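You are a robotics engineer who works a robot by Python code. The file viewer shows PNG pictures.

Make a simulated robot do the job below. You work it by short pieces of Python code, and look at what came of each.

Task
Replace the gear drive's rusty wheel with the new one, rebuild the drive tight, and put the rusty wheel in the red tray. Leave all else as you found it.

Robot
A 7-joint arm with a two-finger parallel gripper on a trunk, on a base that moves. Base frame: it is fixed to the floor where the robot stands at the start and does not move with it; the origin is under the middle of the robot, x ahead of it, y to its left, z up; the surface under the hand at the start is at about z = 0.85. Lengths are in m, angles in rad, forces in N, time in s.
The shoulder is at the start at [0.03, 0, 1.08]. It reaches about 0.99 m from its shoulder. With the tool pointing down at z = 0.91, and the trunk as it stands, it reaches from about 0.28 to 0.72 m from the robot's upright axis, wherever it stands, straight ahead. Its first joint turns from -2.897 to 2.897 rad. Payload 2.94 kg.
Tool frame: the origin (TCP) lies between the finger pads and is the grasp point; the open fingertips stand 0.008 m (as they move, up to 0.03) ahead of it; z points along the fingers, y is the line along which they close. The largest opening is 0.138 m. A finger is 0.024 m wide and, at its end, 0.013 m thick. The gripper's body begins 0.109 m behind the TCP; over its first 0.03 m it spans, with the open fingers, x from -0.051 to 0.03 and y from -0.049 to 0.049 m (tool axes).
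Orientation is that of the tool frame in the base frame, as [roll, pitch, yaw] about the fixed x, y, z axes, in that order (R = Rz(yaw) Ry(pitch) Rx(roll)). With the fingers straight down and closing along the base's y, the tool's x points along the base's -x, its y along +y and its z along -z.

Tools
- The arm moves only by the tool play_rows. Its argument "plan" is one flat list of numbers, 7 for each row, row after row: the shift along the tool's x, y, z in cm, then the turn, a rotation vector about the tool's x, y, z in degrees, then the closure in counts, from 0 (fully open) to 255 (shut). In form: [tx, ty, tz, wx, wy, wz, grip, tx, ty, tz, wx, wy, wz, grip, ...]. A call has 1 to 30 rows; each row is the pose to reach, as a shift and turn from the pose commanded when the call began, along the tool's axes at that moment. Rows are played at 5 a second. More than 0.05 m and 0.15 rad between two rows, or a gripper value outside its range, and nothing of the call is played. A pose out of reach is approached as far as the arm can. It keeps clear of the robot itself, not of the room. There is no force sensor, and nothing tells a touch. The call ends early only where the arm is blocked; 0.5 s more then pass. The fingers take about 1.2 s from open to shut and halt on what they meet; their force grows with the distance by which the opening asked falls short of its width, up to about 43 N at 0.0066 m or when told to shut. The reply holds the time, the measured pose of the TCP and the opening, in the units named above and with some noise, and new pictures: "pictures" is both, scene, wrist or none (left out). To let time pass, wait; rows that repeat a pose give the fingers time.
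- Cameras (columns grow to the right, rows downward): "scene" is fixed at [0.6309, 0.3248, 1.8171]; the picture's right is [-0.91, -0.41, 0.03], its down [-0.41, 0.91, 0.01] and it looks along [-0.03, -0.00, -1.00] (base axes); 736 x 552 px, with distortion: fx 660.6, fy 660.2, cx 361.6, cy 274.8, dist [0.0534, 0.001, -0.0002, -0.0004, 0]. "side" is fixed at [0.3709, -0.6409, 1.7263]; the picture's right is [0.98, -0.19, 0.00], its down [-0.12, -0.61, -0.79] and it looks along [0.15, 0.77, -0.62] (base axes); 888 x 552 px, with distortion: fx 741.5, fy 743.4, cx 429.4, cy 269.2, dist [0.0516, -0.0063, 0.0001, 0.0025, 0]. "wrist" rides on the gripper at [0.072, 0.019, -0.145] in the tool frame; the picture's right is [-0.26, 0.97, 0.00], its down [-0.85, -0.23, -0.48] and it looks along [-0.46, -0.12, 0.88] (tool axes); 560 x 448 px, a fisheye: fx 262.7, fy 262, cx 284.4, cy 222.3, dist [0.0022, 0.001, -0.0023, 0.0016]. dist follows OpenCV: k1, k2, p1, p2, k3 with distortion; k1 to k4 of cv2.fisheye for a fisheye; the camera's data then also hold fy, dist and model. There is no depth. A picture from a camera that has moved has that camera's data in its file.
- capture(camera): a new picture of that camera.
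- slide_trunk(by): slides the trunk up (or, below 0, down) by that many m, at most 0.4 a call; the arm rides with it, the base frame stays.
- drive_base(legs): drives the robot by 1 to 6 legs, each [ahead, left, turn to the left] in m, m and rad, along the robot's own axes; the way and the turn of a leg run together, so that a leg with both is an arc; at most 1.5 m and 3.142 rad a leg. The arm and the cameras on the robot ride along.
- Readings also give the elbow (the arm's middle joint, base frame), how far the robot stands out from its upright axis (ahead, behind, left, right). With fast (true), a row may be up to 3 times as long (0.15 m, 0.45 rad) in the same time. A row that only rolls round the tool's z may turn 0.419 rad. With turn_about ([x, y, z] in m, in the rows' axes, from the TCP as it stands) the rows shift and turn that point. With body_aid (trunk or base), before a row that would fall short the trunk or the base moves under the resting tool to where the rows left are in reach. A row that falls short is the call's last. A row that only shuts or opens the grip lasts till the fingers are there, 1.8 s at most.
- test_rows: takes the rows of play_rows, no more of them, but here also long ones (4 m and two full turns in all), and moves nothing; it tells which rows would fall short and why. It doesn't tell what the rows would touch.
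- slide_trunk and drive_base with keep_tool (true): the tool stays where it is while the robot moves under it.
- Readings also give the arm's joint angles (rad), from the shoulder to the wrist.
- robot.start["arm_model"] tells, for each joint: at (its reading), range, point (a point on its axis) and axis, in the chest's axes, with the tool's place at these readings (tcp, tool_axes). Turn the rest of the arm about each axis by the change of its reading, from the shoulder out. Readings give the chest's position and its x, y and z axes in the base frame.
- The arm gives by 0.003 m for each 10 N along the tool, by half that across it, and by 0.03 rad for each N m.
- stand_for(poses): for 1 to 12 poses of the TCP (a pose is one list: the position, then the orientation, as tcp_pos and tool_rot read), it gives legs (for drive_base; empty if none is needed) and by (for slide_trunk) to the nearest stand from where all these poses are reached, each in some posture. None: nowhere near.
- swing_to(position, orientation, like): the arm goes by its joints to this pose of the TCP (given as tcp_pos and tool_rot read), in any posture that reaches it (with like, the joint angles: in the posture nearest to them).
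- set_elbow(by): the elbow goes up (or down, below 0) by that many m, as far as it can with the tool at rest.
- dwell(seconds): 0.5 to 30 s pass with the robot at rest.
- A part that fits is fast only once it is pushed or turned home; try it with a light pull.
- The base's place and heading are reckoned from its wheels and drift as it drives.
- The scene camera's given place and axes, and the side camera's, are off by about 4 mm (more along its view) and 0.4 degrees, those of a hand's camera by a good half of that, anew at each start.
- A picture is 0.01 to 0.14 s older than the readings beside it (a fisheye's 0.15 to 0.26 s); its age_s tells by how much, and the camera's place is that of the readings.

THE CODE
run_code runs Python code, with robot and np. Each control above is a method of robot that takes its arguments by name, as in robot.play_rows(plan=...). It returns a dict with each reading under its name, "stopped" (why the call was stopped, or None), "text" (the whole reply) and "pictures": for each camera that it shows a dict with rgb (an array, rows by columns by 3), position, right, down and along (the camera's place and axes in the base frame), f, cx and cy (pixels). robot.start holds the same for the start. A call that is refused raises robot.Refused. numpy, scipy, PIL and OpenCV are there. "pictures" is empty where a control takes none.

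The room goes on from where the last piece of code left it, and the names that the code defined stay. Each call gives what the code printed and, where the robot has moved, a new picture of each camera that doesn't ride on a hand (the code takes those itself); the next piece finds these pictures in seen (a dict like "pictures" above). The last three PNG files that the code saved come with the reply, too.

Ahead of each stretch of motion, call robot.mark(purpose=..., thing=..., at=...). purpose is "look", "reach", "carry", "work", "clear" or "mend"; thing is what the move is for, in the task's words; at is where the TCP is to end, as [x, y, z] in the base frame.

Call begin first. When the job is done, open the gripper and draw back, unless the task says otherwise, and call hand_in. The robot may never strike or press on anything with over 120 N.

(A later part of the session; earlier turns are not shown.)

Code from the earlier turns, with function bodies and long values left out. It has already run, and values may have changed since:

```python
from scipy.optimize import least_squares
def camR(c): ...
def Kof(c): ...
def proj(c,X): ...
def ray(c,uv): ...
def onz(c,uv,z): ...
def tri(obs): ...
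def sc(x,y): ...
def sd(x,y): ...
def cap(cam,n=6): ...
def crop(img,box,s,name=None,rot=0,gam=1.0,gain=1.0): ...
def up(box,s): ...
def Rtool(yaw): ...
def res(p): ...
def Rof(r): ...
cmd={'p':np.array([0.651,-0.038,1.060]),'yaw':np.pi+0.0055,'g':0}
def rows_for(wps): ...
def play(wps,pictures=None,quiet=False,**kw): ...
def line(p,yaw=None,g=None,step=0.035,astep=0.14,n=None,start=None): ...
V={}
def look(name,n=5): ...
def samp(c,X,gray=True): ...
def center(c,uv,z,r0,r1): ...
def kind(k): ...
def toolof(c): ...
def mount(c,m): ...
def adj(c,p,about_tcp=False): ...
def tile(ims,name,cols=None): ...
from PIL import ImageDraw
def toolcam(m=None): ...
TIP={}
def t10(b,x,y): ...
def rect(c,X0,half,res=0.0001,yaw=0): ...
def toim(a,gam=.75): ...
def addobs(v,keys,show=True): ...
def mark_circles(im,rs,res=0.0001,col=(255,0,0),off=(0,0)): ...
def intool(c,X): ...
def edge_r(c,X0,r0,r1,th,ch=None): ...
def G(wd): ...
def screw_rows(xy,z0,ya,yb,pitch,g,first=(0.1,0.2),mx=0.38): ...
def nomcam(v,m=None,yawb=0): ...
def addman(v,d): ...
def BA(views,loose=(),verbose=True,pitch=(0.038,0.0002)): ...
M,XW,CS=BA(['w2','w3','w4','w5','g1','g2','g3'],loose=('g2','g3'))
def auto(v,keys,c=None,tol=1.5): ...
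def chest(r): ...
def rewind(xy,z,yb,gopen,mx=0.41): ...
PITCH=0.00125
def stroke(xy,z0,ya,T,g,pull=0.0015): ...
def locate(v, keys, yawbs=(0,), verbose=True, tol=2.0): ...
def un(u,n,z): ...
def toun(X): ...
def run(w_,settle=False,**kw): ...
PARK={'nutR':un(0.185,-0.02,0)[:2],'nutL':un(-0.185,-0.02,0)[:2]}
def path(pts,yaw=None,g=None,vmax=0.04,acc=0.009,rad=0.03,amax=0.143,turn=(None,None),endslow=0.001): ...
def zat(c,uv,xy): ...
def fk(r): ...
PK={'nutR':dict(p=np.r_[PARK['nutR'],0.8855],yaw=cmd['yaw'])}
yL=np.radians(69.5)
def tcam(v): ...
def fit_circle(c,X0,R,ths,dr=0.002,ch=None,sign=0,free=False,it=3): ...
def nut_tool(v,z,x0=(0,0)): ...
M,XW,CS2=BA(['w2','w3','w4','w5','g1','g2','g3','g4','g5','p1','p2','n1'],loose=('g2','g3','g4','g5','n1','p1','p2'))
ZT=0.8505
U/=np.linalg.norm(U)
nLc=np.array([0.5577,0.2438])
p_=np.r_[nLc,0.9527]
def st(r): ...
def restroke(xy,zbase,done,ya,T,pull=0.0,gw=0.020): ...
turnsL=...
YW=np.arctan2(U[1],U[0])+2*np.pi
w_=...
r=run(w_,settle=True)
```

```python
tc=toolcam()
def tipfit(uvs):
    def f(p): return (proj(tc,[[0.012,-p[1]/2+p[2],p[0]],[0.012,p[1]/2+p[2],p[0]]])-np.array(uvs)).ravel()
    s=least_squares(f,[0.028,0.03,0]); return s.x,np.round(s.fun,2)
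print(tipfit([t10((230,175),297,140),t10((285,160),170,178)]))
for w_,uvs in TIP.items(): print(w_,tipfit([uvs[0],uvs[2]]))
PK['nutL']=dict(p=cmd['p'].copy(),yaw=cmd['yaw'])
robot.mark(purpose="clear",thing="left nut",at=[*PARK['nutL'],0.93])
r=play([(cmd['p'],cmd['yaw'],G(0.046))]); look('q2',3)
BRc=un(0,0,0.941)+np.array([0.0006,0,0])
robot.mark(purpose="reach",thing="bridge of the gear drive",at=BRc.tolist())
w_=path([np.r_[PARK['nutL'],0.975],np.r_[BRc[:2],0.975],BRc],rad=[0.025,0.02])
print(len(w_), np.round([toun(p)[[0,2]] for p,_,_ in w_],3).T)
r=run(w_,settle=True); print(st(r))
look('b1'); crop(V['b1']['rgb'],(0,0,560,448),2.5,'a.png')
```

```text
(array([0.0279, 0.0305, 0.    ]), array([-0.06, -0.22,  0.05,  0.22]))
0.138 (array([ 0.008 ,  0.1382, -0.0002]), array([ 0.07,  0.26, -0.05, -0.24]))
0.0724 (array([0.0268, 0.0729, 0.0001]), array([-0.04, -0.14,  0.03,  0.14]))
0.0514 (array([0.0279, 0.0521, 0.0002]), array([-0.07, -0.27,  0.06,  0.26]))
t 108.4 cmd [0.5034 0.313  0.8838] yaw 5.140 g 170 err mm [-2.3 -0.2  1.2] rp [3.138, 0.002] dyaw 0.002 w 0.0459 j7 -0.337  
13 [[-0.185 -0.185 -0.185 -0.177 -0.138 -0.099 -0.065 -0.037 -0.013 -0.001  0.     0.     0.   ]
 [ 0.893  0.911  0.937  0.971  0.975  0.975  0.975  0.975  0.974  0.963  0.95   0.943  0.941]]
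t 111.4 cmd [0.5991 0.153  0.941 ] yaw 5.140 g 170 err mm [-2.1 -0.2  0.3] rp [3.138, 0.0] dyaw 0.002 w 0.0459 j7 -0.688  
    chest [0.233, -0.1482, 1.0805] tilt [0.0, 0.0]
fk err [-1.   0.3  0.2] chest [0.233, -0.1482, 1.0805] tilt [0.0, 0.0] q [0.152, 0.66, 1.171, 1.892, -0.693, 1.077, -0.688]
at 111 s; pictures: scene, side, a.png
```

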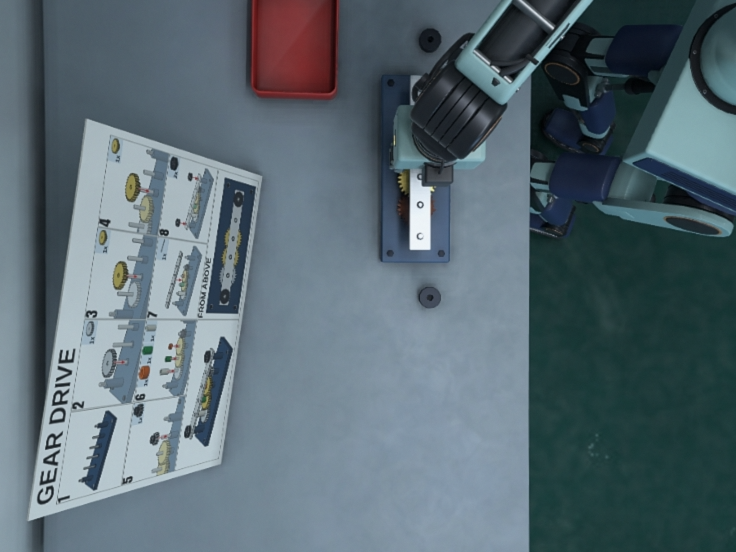

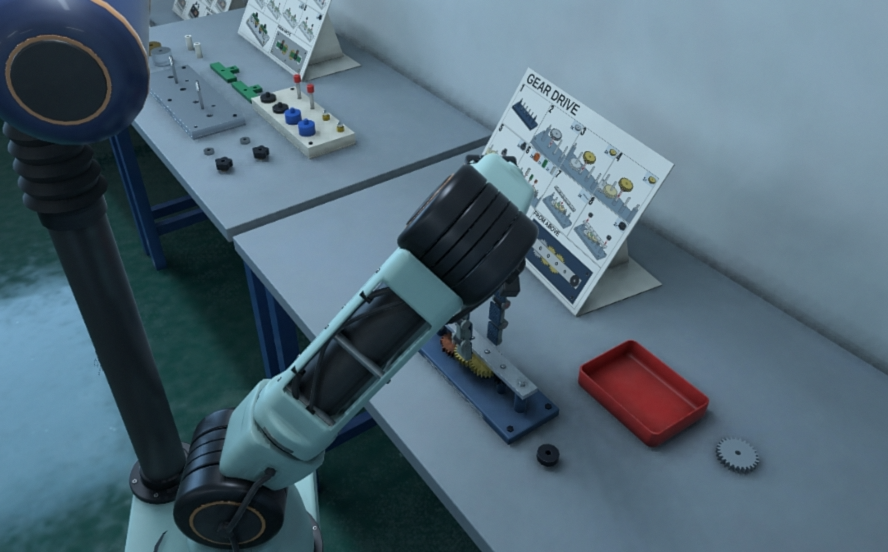

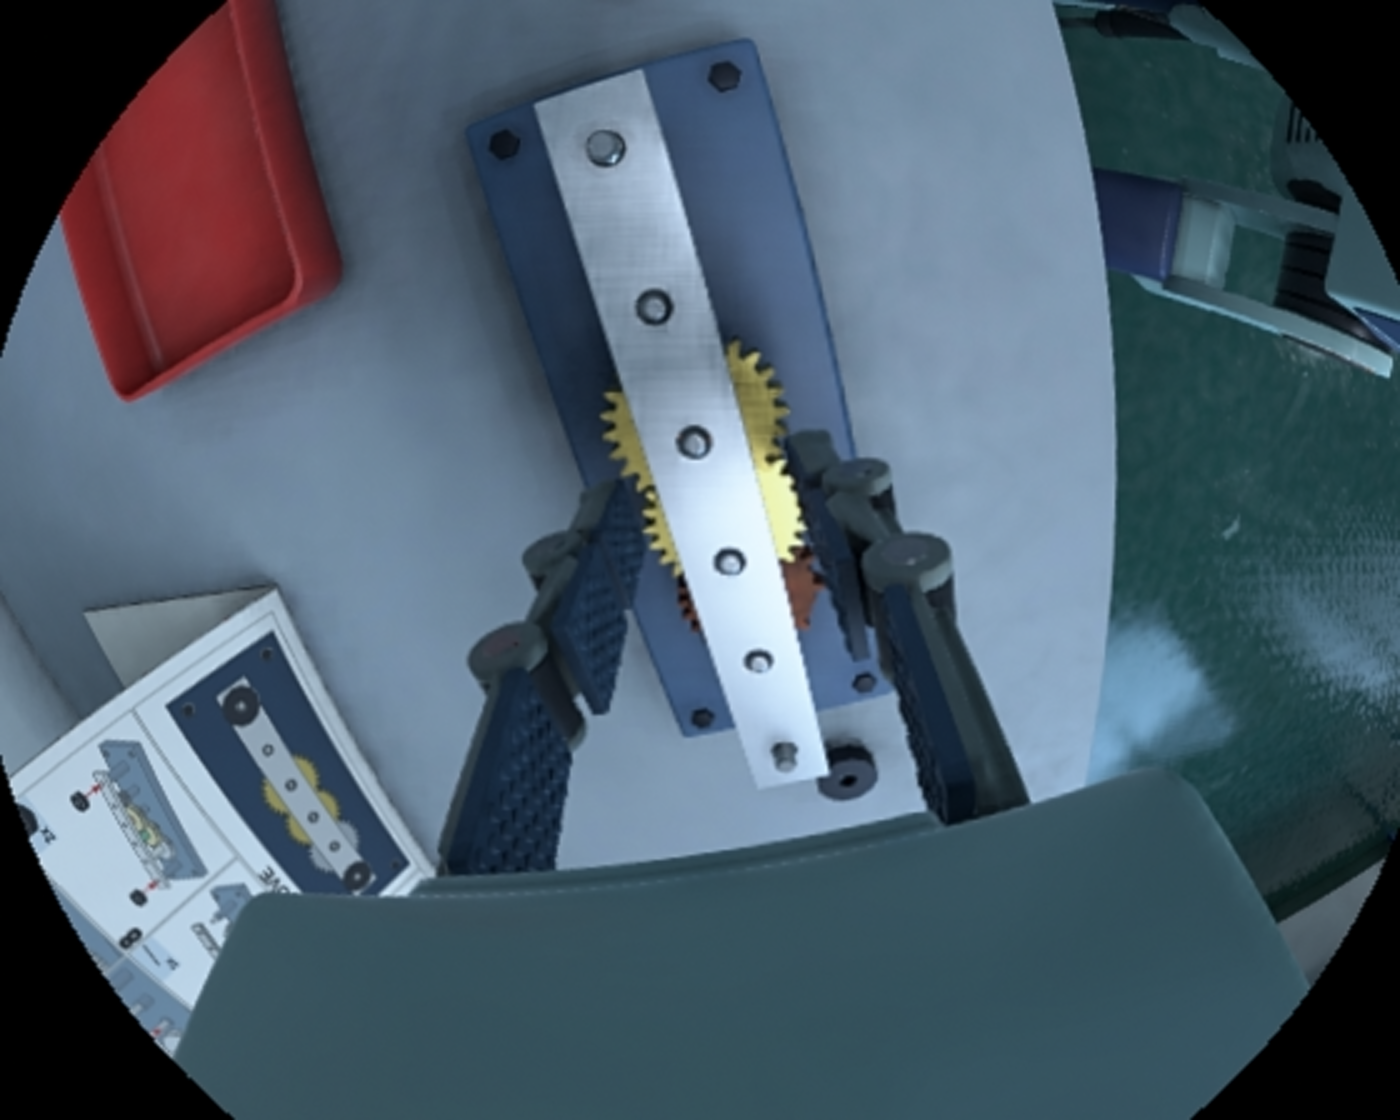

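```python
addman('b1',{'s1':(759,661),'s2':(730,561),'s3':(694,442),'s4':(654,307),'bFR':(504,145),'bNR':(724,76),'bFL':(702,718),'bNL':(864,683)})
addman('q1',{'s1':(404,21),'bNL':(708,265)})
VIEWS=['w2','w3','w4','w5','g1','g2','g3','g4','g5','p1','p2','n1','b1','q1']; LOOSE=('g2','g3','g4','g5','n1','p1','p2','q1','b1')
M,XW,CS2=BA(VIEWS,loose=LOOSE); CS.update(CS2)
O=np.mean([XW['s%d'%i][:2] for i in (1,2,3,4)],0); U=XW['s4'][:2]-XW['s1'][:2]; U/=np.linalg.norm(U); N=np.array([-U[1],U[0]]); AU=np.arctan2(U[1],U[0]); print(O,U,AU+2*np.pi)
print([intool(CS['b1'],XW['s%d'%i]) for i in (1,2,3,4)])
yel=lambda v:(v[...,0]+v[...,1])/2-v[...,2]
red=lambda v:v[...,0]-v[...,2]
ims=[]
for z in [0.898,0.901,0.904]:
    ims.append(mark_circles(toim(rect(CS['b1'],np.r_[XW['s3'][:2],z],0.034,0.000125,AU)),[0.028],0.000125))
for z in [0.887,0.890,0.893]:
    ims.append(mark_circles(toim(rect(CS['b1'],np.r_[XW['s2'][:2],z],0.034,0.000125,AU)),[0.028],0.000125))
tile(ims,'a.png',3)
```

```text
cost 32.788231142511144 mount [-0.0008 -0.0004  0.0005 -0.0015 -0.0003 -0.0027] [0.0003 0.0003 0.0007 0.0013 0.0016 0.0014]
tips [0.008  0.1383 0.027  0.073  0.0282 0.052 ]
w2 [-0.      0.0005  0.      0.0011  0.001   0.0007] z 1.0600
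w3 [-0.0006 -0.0007  0.0002 -0.002   0.0009  0.01  ] z 1.0202
w4 [-0.0002 -0.0002  0.0003  0.0008 -0.0002  0.017 ] z 0.9903
w5 [ 0.0001  0.0002 -0.0003 -0.001  -0.0002  0.0002] z 0.9537
g1 [ 0.0005 -0.0001 -0.0003 -0.0008 -0.0004 -0.0035] z 0.9527
g2 [-0.     -0.0002 -0.001  -0.0006 -0.0009  0.0026] z 0.9531
g3 [ 0.0006 -0.0002 -0.0015 -0.0006 -0.0003 -0.0402] z 0.9538
g4 [ 0.0004  0.0001 -0.0018 -0.0022 -0.0022 -0.0076] z 0.9537
g5 [ 0.0007 -0.      0.001   0.0023 -0.0001 -0.0013] z 0.9553
p1 [-0.0002  0.0013  0.0024  0.0004  0.0002 -0.0005] z 0.8909
p2 [-0.      0.0005  0.0016 -0.0002 -0.0001  0.0003] z 0.8866
n1 [-0.0004  0.0003  0.0004  0.0002  0.0004 -0.0028] z 0.9529
b1 [-0.0003 -0.0005  0.001  -0.0008  0.0008 -0.0016] z 0.9420
q1 [-0.0005 -0.0004  0.0021 -0.0005  0.0003  0.0023] z 0.8859
bFL [0.5825 0.2789 0.8664] [0.5895 0.5881 0.8813]
bFR [0.6829 0.0575 0.8664] [0.2923 0.2931 0.8732]
bNL [0.5153 0.2486 0.8664] [0.5912 0.5832 0.884 ]
bNR [0.6159 0.027  0.8664] [0.3049 0.3197 0.8966]
new [ 0.919  -0.0635  0.8611] [1.917  1.0941 2.0692]
nutL [0.5575 0.244  0.9341] [0.5322 0.5014 0.7967]
nutR [0.6401 0.0626 0.9339] [0.2926 0.295  0.8199]
s1 [0.5752 0.205  0.918 ] [0.4222 0.3938 0.7802]
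s2 [0.5909 0.1705 0.918 ] [0.3539 0.3261 0.7791]
s3 [0.6066 0.136  0.918 ] [0.2979 0.2743 0.7786]
s4 [0.6223 0.1014 0.918 ] [0.2602 0.2459 0.7791]
pitch 0.03792061216654839
[0.5988 0.1532] [ 0.4135 -0.9105] 5.138676972643681
[array([-0.0576, -0.0002,  0.024 ]), array([-0.0196, -0.0002,  0.024 ]), array([ 0.0183, -0.0002,  0.0241]), array([ 0.0562, -0.0002,  0.0241])]
at 111 s; pictures: a.png
```

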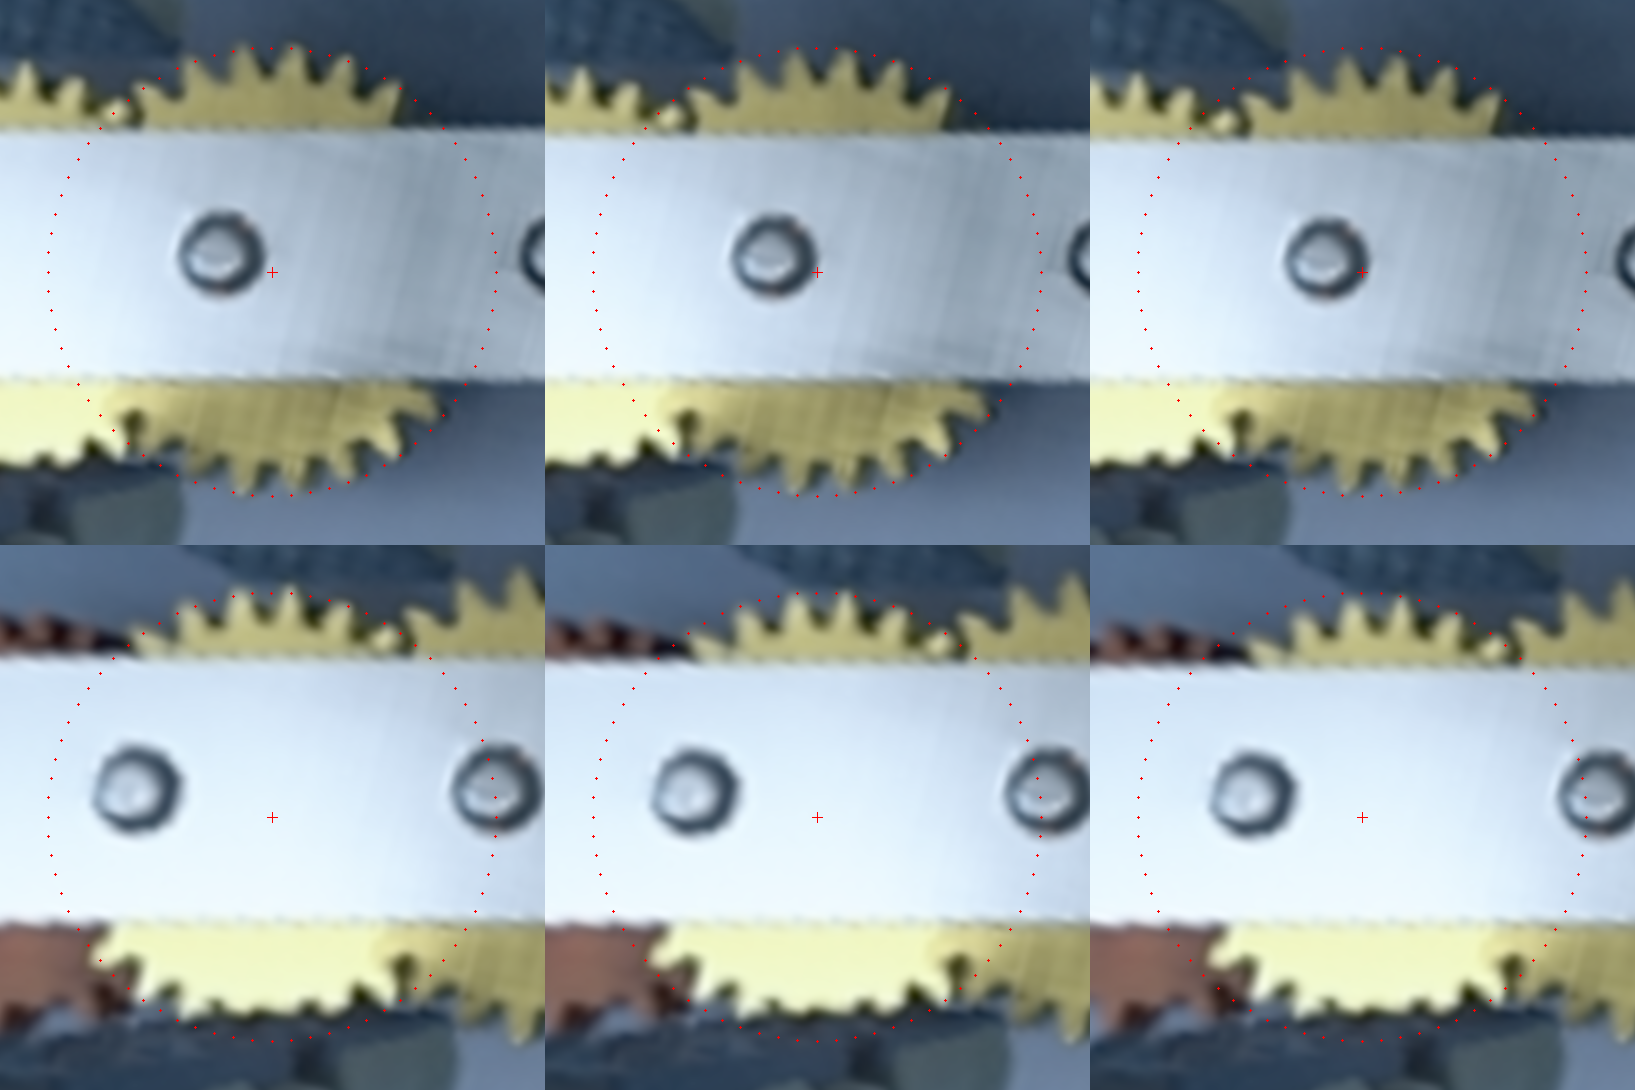

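```python
BRg=BRc+np.array([0.0002,0,-0.0018])
robot.mark(purpose="reach",thing="bridge of the gear drive",at=BRg.tolist())
r=play([(BRg,YW,G(0.036)),(BRg,YW,G(0.018))]); print(st(r)); look('b2')
assert 0.024<r['gripper_width']<0.031
BP=un(0,-0.10,0.8787)
robot.mark(purpose="carry",thing="bridge, to the bench",at=BP.tolist())
r=play([(BRg+[0,0,d],YW,cmd['g']) for d in (0.002,0.006,0.012,0.018,0.022,0.024)]); print(st(r)); look('b3')
crop(V['b2']['rgb'],(160,0,400,340),3.5,'a.png');crop(V['b3']['rgb'],(160,0,400,340),3.5,'b.png')
```

```text
t 112.3 cmd [0.5993 0.153  0.9392] yaw 5.140 g 221 err mm [0.1 0.5 0.4] rp [3.138, 0.0] dyaw 0.002 w 0.028 j7 -0.686  
fk err [-1.   0.7  0.6] chest [0.233, -0.1481, 1.0805] tilt [0.0, 0.0] q [0.15, 0.661, 1.168, 1.894, -0.696, 1.072, -0.686]
t 113.9 cmd [0.5993 0.153  0.9632] yaw 5.140 g 221 err mm [ 0.2  0.7 -0.8] rp [3.138, 0.002] dyaw 0.001 w 0.028 j7 -0.717  
fk err [-0.7  0.9  0. ] chest [0.233, -0.1481, 1.0805] tilt [0.0, 0.0] q [0.173, 0.632, 1.203, 1.864, -0.654, 1.121, -0.717]
at 114 s; pictures: scene, side, a.png, b.png
```

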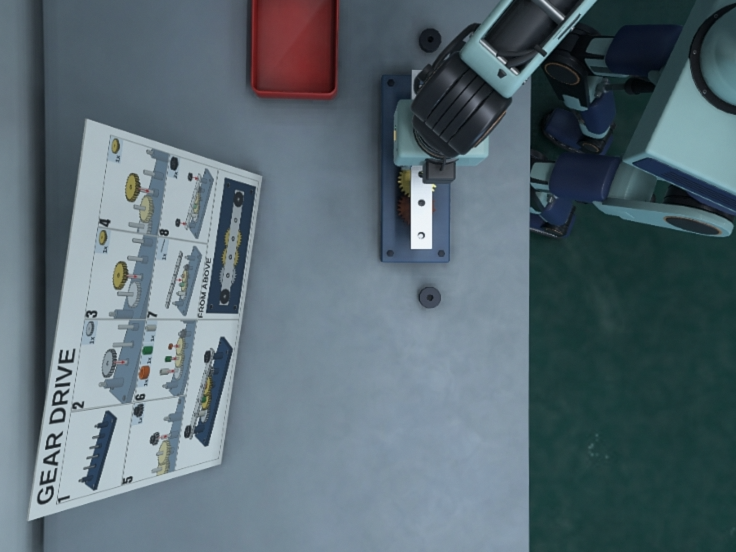

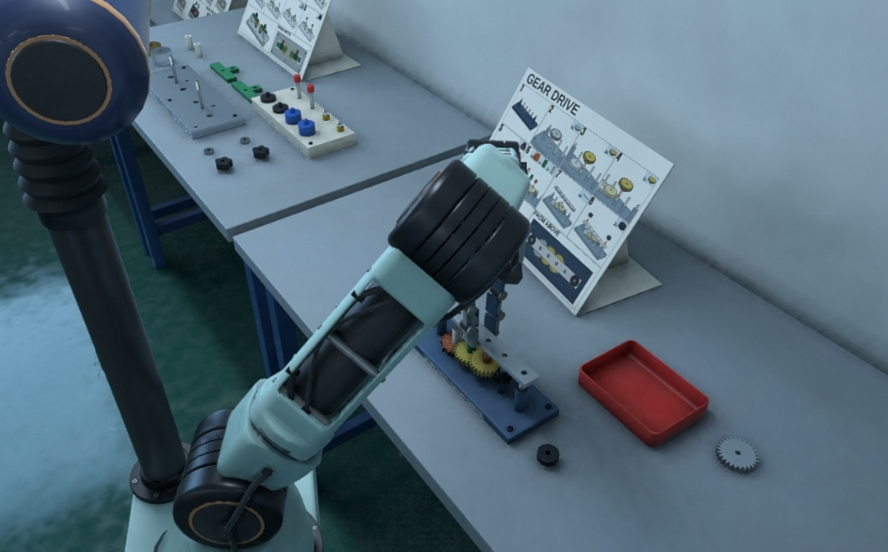

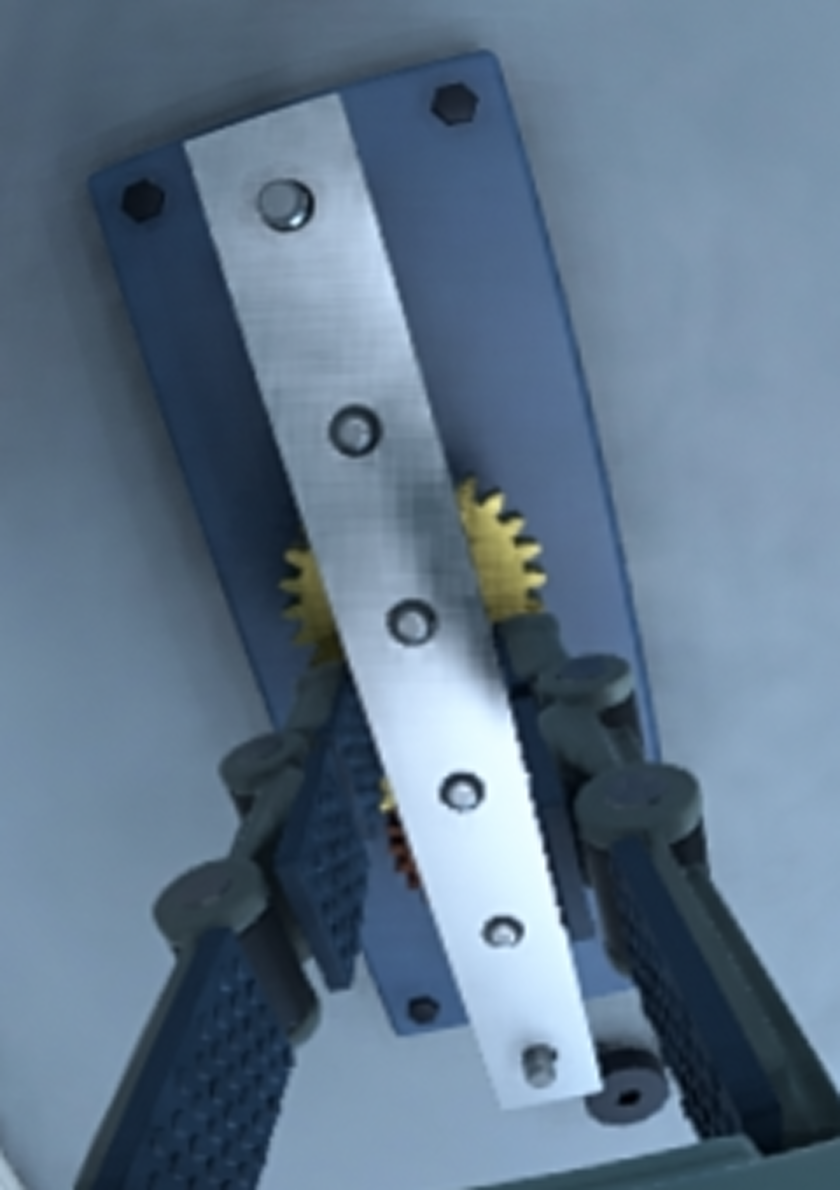

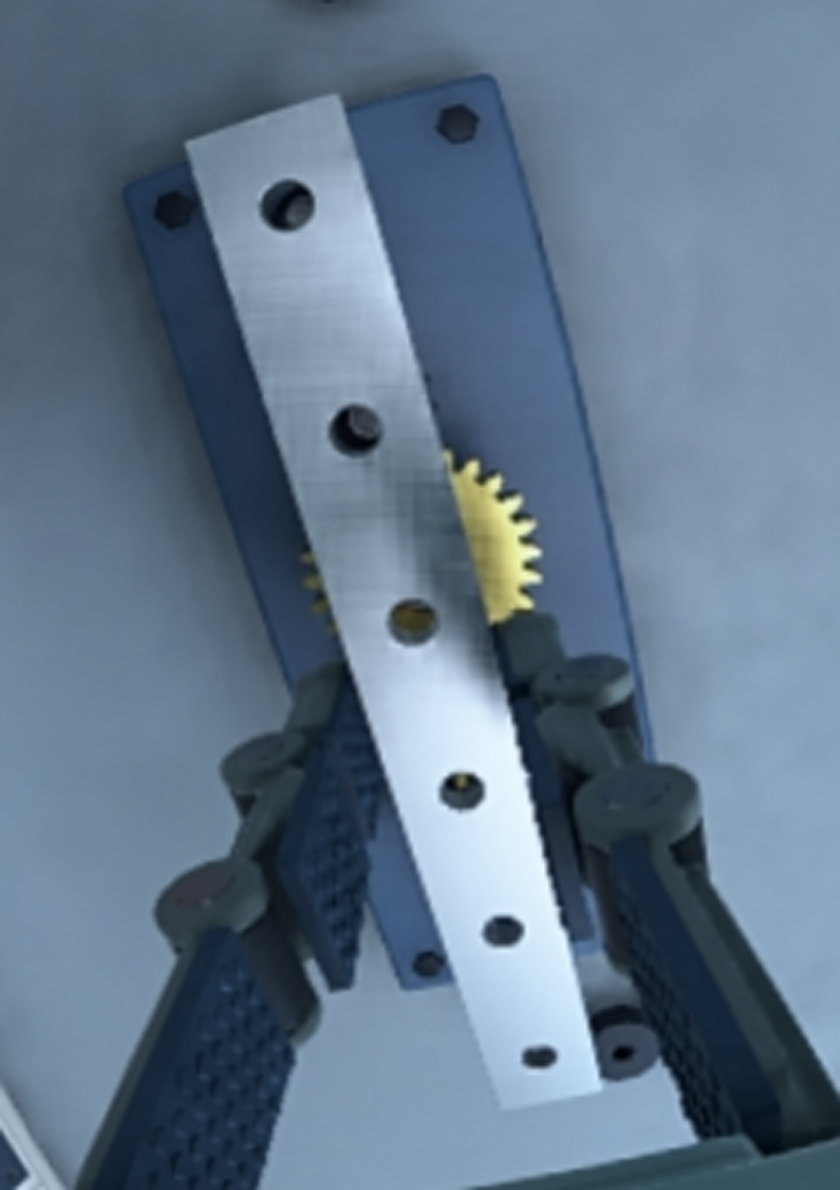

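```python
w_=path([np.r_[BP[:2],0.968],BP],rad=[0.03])
print(len(w_), np.round([toun(p)[[1,2]] for p,_,_ in w_],3).T)
r=run(w_,settle=True); print(st(r))
look('b4'); crop(V['b4']['rgb'],(0,0,560,448),2.5,'a.png')
S2=cap('scene',6); crop(S2['rgb'],(360,60,470,280),5,'b.png')
```

```text
10 [[-0.008 -0.025 -0.051 -0.083 -0.1   -0.1   -0.1   -0.1   -0.1   -0.1  ]
 [ 0.964  0.964  0.966  0.965  0.944  0.92   0.902  0.889  0.881  0.879]]
t 116.2 cmd [0.5077 0.1119 0.8787] yaw 5.140 g 221 err mm [-0.1  0.2  1.6] rp [3.14, 0.0] dyaw 0.002 w 0.028 j7 -0.508  
    chest [0.2328, -0.1485, 1.0798] tilt [-0.0002, -0.0004]
fk err [-0.   0.2  1.2] chest [0.2328, -0.1485, 1.0798] tilt [-0.0002, -0.0004] q [0.176, 0.546, 1.157, 2.26, -0.735, 0.791, -0.508]
at 116 s; pictures: scene, side, a.png, b.png
```

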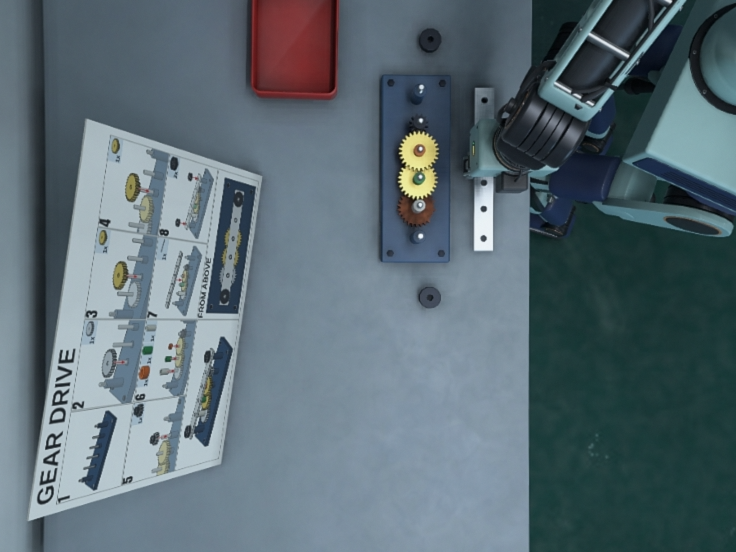

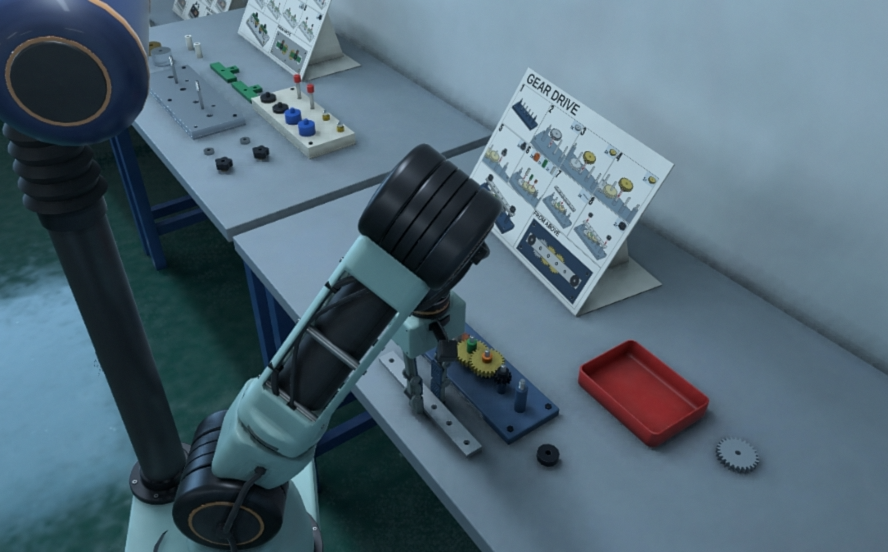

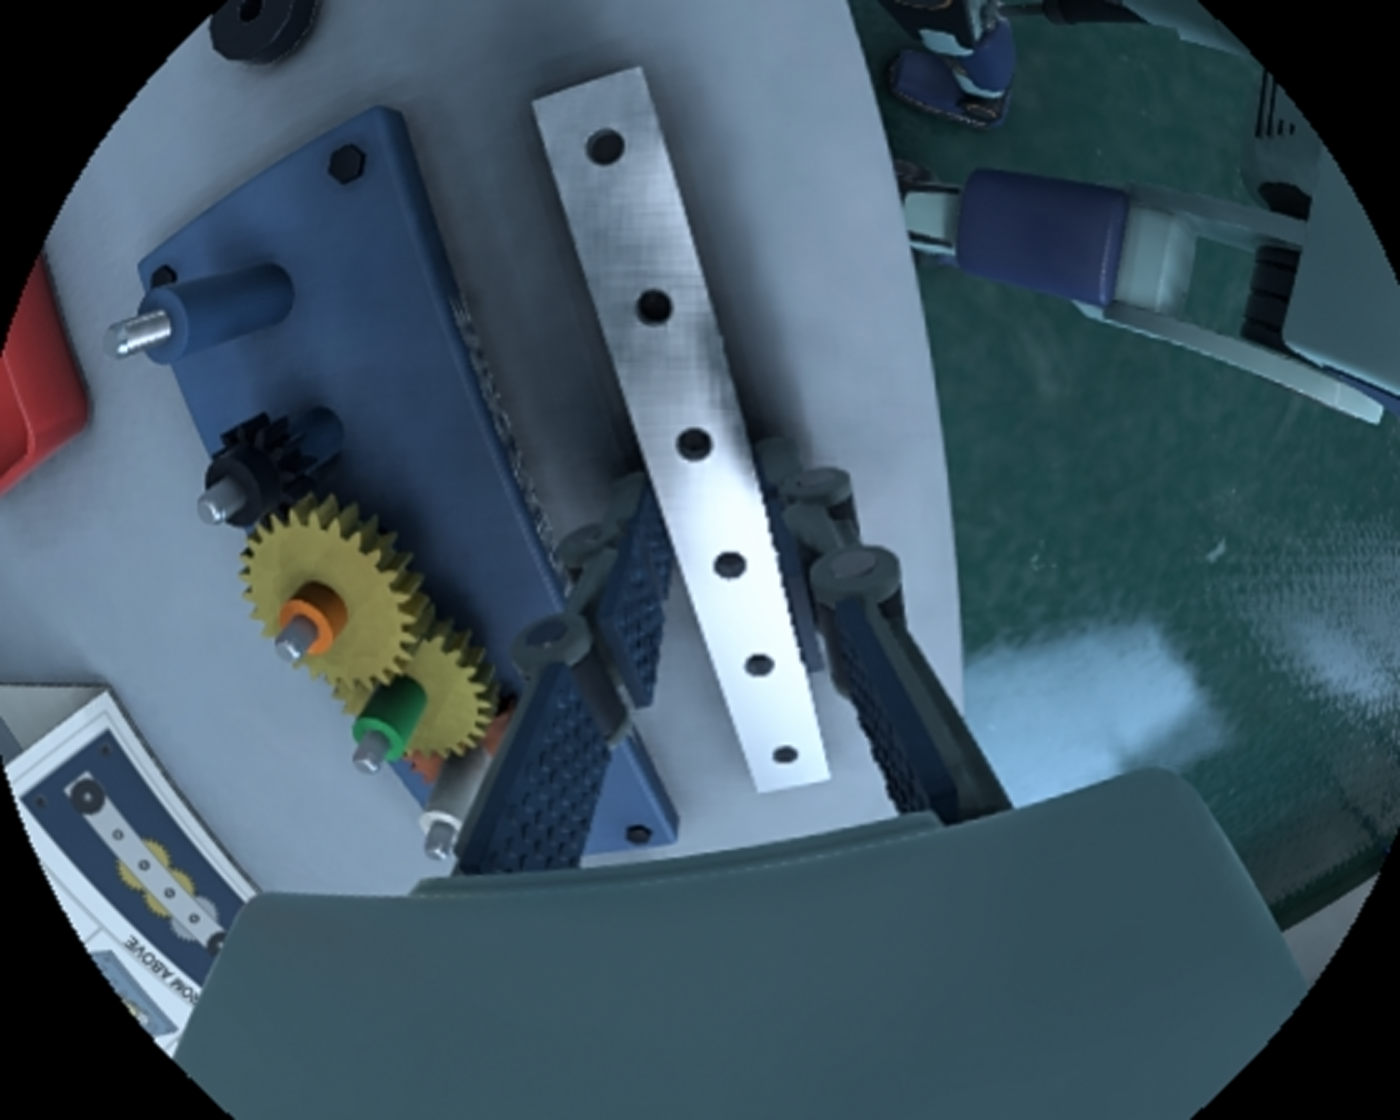

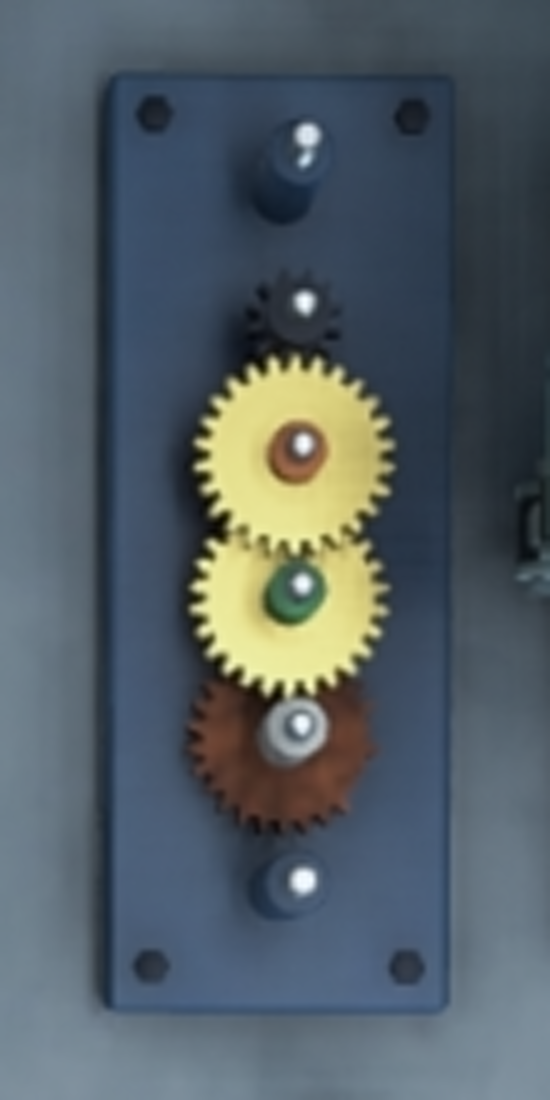

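```python
addman('b4',{'bNR':(346,163),'bNL':(638,834)})
c=locate('b4',['bNR','bNL'],tol=3)
crop(V['b4']['rgb'],(30,80,230,360),5,'a.png',gam=.7)
def rectv(c,u0,u1,z0,z1,res=0.00015,n=0):
    us=np.arange(u0,u1,res); zs=np.arange(z1,z0,-res)
    G_=np.r_[O+n*N,0]+us[None,:,None]*np.r_[U,0]+zs[:,None,None]*np.array([0,0,1.])
    im=toim(samp(c,G_,False),.65); dr=ImageDraw.Draw(im)
    for z in np.arange(np.ceil(z0*200)/200,z1,0.005):
        y=(z1-z)/res; dr.line([0,y,12,y],fill=(255,0,0)); dr.text((14,y-5),'%.3f'%z,fill=(255,255,0))
        for k in ['s1','s2','s3','s4','nutR']:
            x=(toun(XW[k])[0]-u0)/res; dr.line([x-4,y,x+4,y],fill=(255,0,0))
    return im
rectv(c,-0.085,0.125,0.84,0.935).save('b.png')
```

```text
b4 ['bNR', 'bNL'] d [ 0.0013 -0.001   0.0023 -0.0002 -0.0002 -0.0007] tcp [0.509  0.1109 0.881 ] cost 0.5
at 116 s; pictures: a.png, b.png
```

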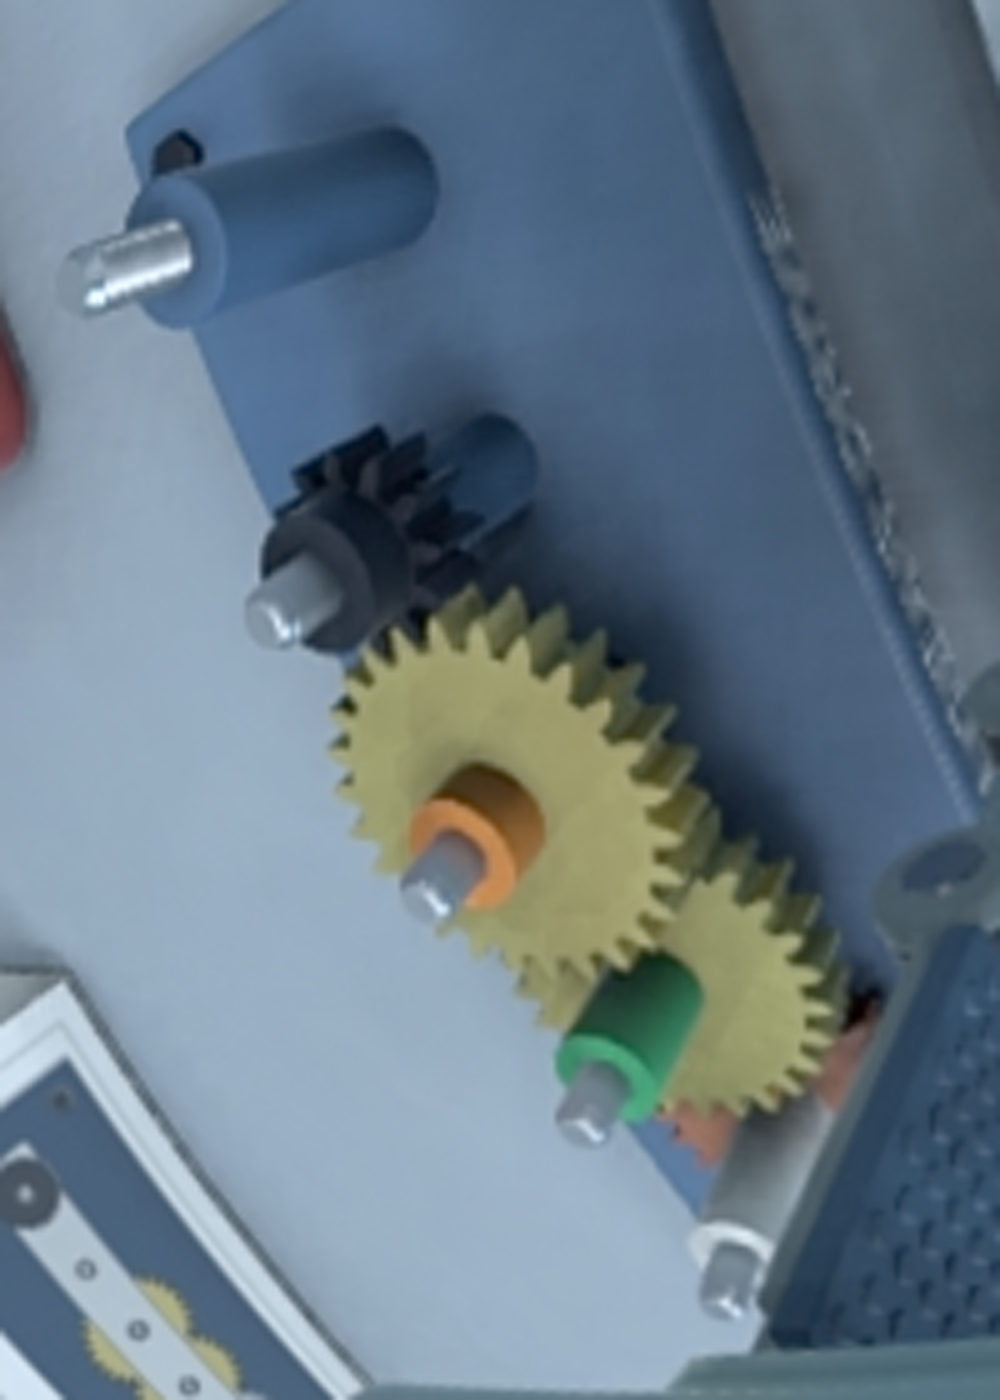

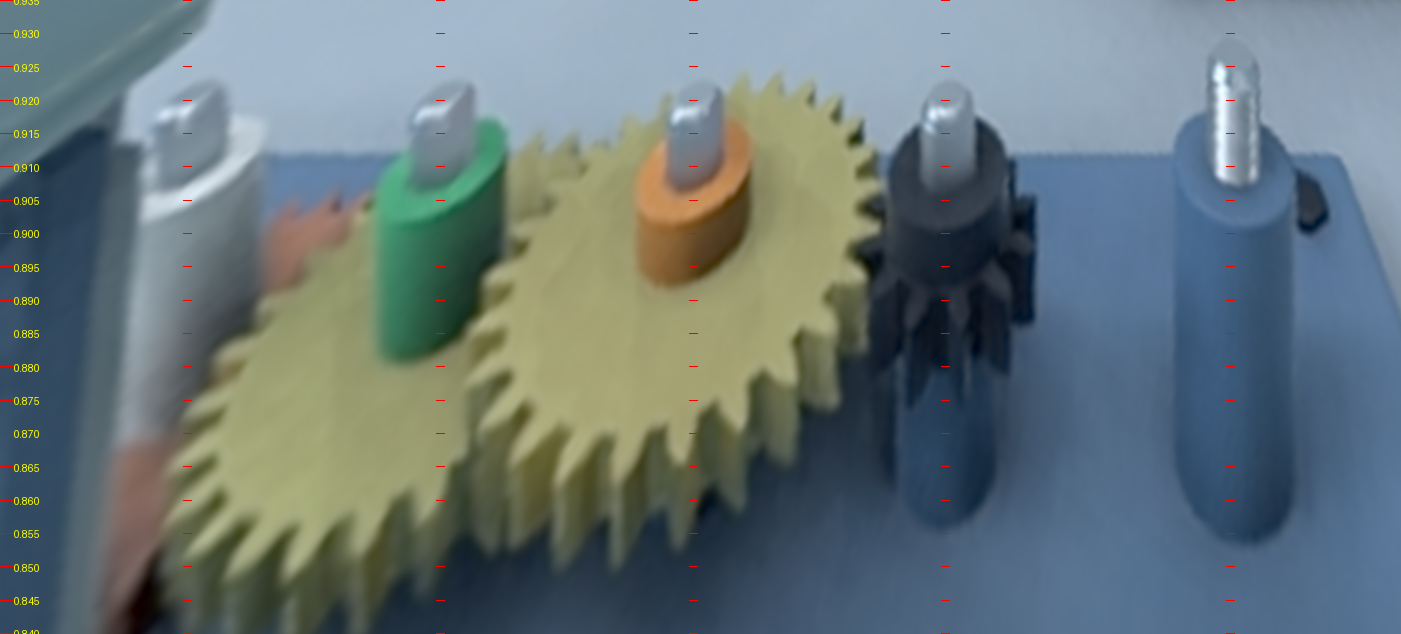

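```python
PK['bridge']=dict(p=BP+[0,0,0.0007],yaw=YW)
robot.mark(purpose="clear",thing="bridge",at=(BP+[0,0,0.05]).tolist())
r=play([(PK['bridge']['p'],YW,cmd['g']),(PK['bridge']['p'],YW,G(0.042))]); look('b5',3)
SH={i:XW['s%d'%i][:2].copy() for i in (1,2,3,4)}
OFF=np.array([0.0003,0.0004])   # command minus true place, from the views so far
ZS=0.9288
robot.mark(purpose="reach",thing="orange spacer",at=[*(SH[3]+OFF),ZS])
w_=path([np.r_[BP[:2],0.968],np.r_[SH[3]+OFF,0.968],np.r_[SH[3]+OFF,ZS]],g=G(0.032),turn=(0.03,0.03),rad=[0.025,0.015])
print(len(w_), np.round([toun(p)[[1,2]] for p,_,_ in w_],3).T)
r=run(w_,settle=True); print(st(r))
look('o1'); crop(V['o1']['rgb'],(160,0,400,340),3.5,'a.png',gam=.8)
BO=['bNR','bFR','bNL','bFL']
c=locate('o1',BO); print(intool(c,np.r_[SH[3],0.9095]))
def sp_tool(v,z,x0=(0,0),ch=None,R=0.0078):
    return fit_circle(tcam(v),[*x0,z],R,np.radians(np.arange(100,261,4)),dr=0.0015,ch=ch,free=False)[0]
mark_circles(toim(rect(c,np.r_[SH[3],0.9095],0.03,0.0001,AU)),[0.0078]).save('b.png')
```

```text
t 116.9 cmd [0.5077 0.1119 0.8794] yaw 5.140 g 177 err mm [-0.1  0.5  1.2] rp [-3.141, 0.001] dyaw 0.002 w 0.042 j7 -0.51  
11 [[-0.1   -0.1   -0.1   -0.091 -0.059 -0.03  -0.007  0.     0.     0.     0.   ]
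 [ 0.888  0.906  0.932  0.964  0.968  0.968  0.967  0.952  0.939  0.931  0.929]]
t 119.4 cmd [0.6069 0.1364 0.9288] yaw 5.140 g 195 err mm [0.2 0.1 1.7] rp [-3.141, 0.003] dyaw -0.000 w 0.0319 j7 -0.714  
    chest [0.2334, -0.1485, 1.0804] tilt [-0.0004, -0.0002]
fk err [0.  1.3 2.3] chest [0.2334, -0.1485, 1.0804] tilt [-0.0004, -0.0002] q [0.188, 0.661, 1.157, 1.92, -0.707, 1.044, -0.714]
o1 ['bNR', 'bFR'] d [ 0.0006  0.0004  0.0017 -0.     -0.0002 -0.0045] tcp [0.6075 0.1367 0.9305] cost 0.2
[0.0003 0.0011 0.021 ]
at 119 s; pictures: scene, side, a.png, b.png
```

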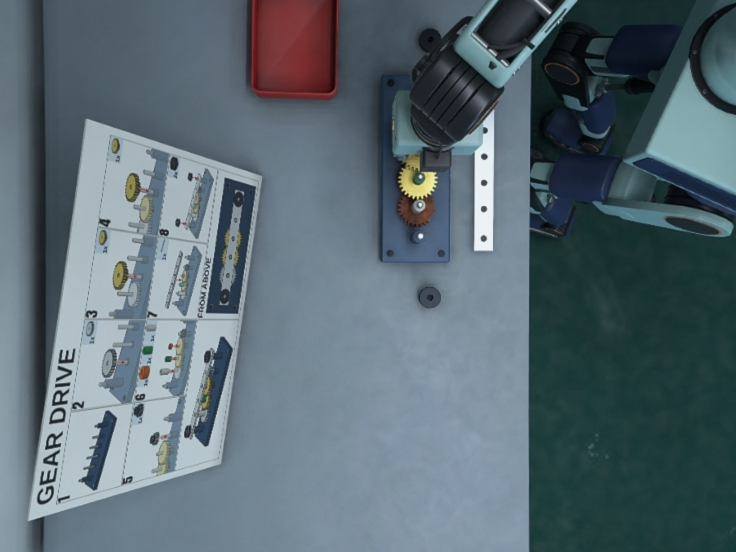

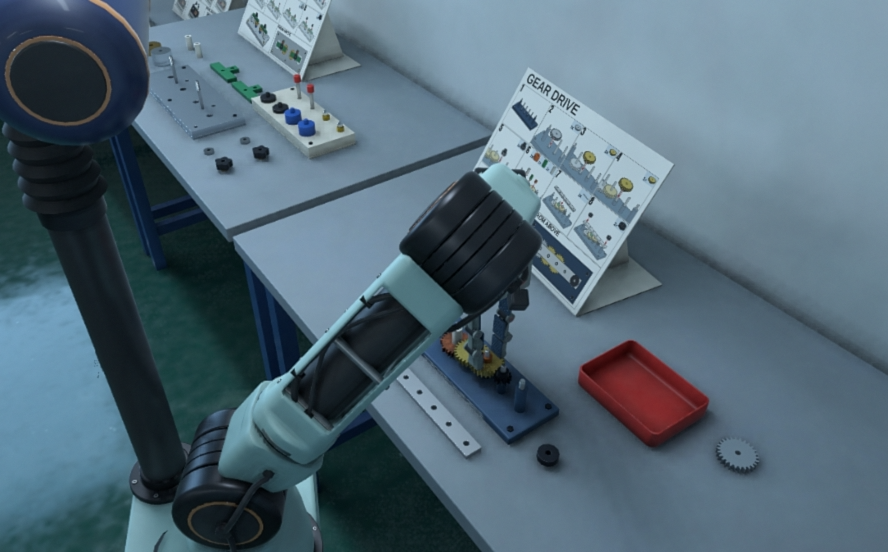

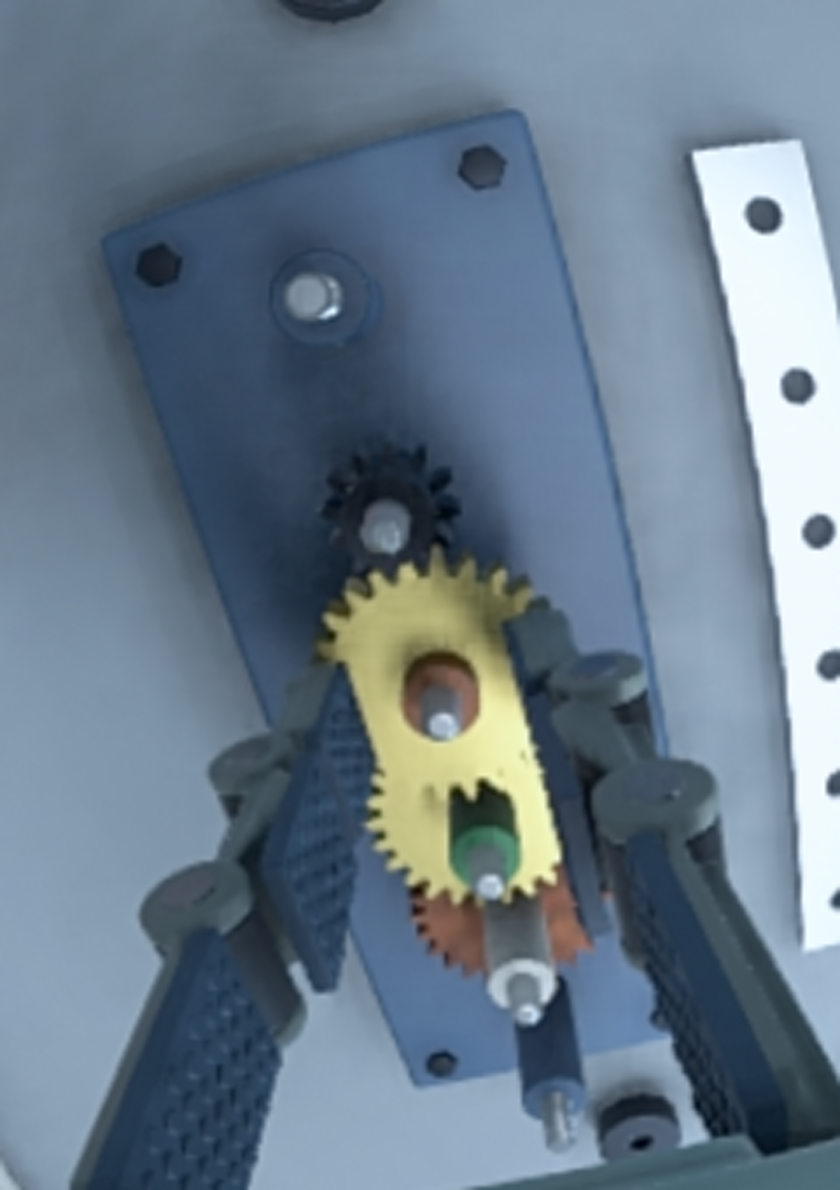

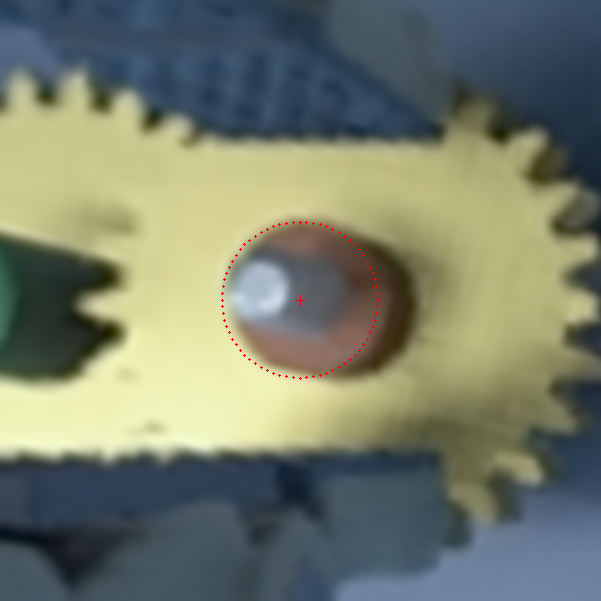

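```python
ZS=0.9310
OFF=OFF-0.0009*N
p_=np.r_[SH[3]+OFF,ZS]
r=play([(p_,YW,G(0.028)),(p_,YW,G(0.011))]); print(st(r)); look('o2')
c=locate('o2',BO); print(intool(c,np.r_[SH[3],0.9095]))
assert 0.012<r['gripper_width']<0.018
ROW=0.11
PARK.update(orange=un(-0.075,ROW,0)[:2],green=un(-0.11,ROW,0)[:2],white=un(-0.145,ROW,0)[:2],w2=un(-0.02,ROW,0)[:2],w3=un(0.048,ROW,0)[:2])
GR={'orange':dict(p=p_.copy(),w=r['gripper_width'])}
zp=ZS-(0.9002-ZT)
robot.mark(purpose="carry",thing="orange spacer, to the bench",at=[*PARK['orange'],zp])
w_=path([np.r_[p_[:2],0.975],np.r_[PARK['orange'],0.975],np.r_[PARK['orange'],zp]],rad=[0.015,0.04])
print(len(w_), np.round([toun(p)[[1,2]] for p,_,_ in w_],3).T)
r=run(w_,settle=True); print(st(r)); look('o3')
crop(V['o3']['rgb'],(0,0,560,448),2.5,'a.png')
tile([crop(V[v]['rgb'],(255,165,315,225),10,gam=.7) for v in ['o2','o3']],'b.png')
```

```text
t 120.3 cmd [0.6061 0.136  0.931 ] yaw 5.140 g 234 err mm [-0.3  1.7  0.2] rp [-3.141, 0.003] dyaw -0.000 w 0.016 j7 -0.714  
fk err [0.5 1.1 1.2] chest [0.2338, -0.1483, 1.08] tilt [0.0001, 0.0] q [0.194, 0.656, 1.162, 1.923, -0.703, 1.044, -0.714]
o2 ['bNR', 'bFR', 'bNL', 'bFL'] d [ 0.0001  0.      0.0004  0.0018 -0.0011 -0.0015] tcp [0.6061 0.136  0.9314] cost 4.6
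[ 0.0003 -0.0004  0.0219]
13 [[-0.    -0.     0.007  0.03   0.059  0.085  0.105  0.11   0.11   0.11   0.11   0.11   0.11 ]
 [ 0.939  0.955  0.974  0.975  0.975  0.975  0.961  0.938  0.917  0.901  0.89   0.883  0.881]]
t 123.2 cmd [0.6679 0.267  0.8813] yaw 5.140 g 234 err mm [-1.   1.3 -1.2] rp [-3.141, 0.003] dyaw -0.000 w 0.016 j7 -0.693  
    chest [0.2338, -0.1483, 1.0795] tilt [0.0, 0.0]
fk err [-0.2  0.9 -0.3] chest [0.2338, -0.1483, 1.0795] tilt [0.0, 0.0] q [-0.239, 0.972, 0.953, 1.414, -0.817, 1.175, -0.693]
at 123 s; pictures: scene, side, a.png, b.png
```

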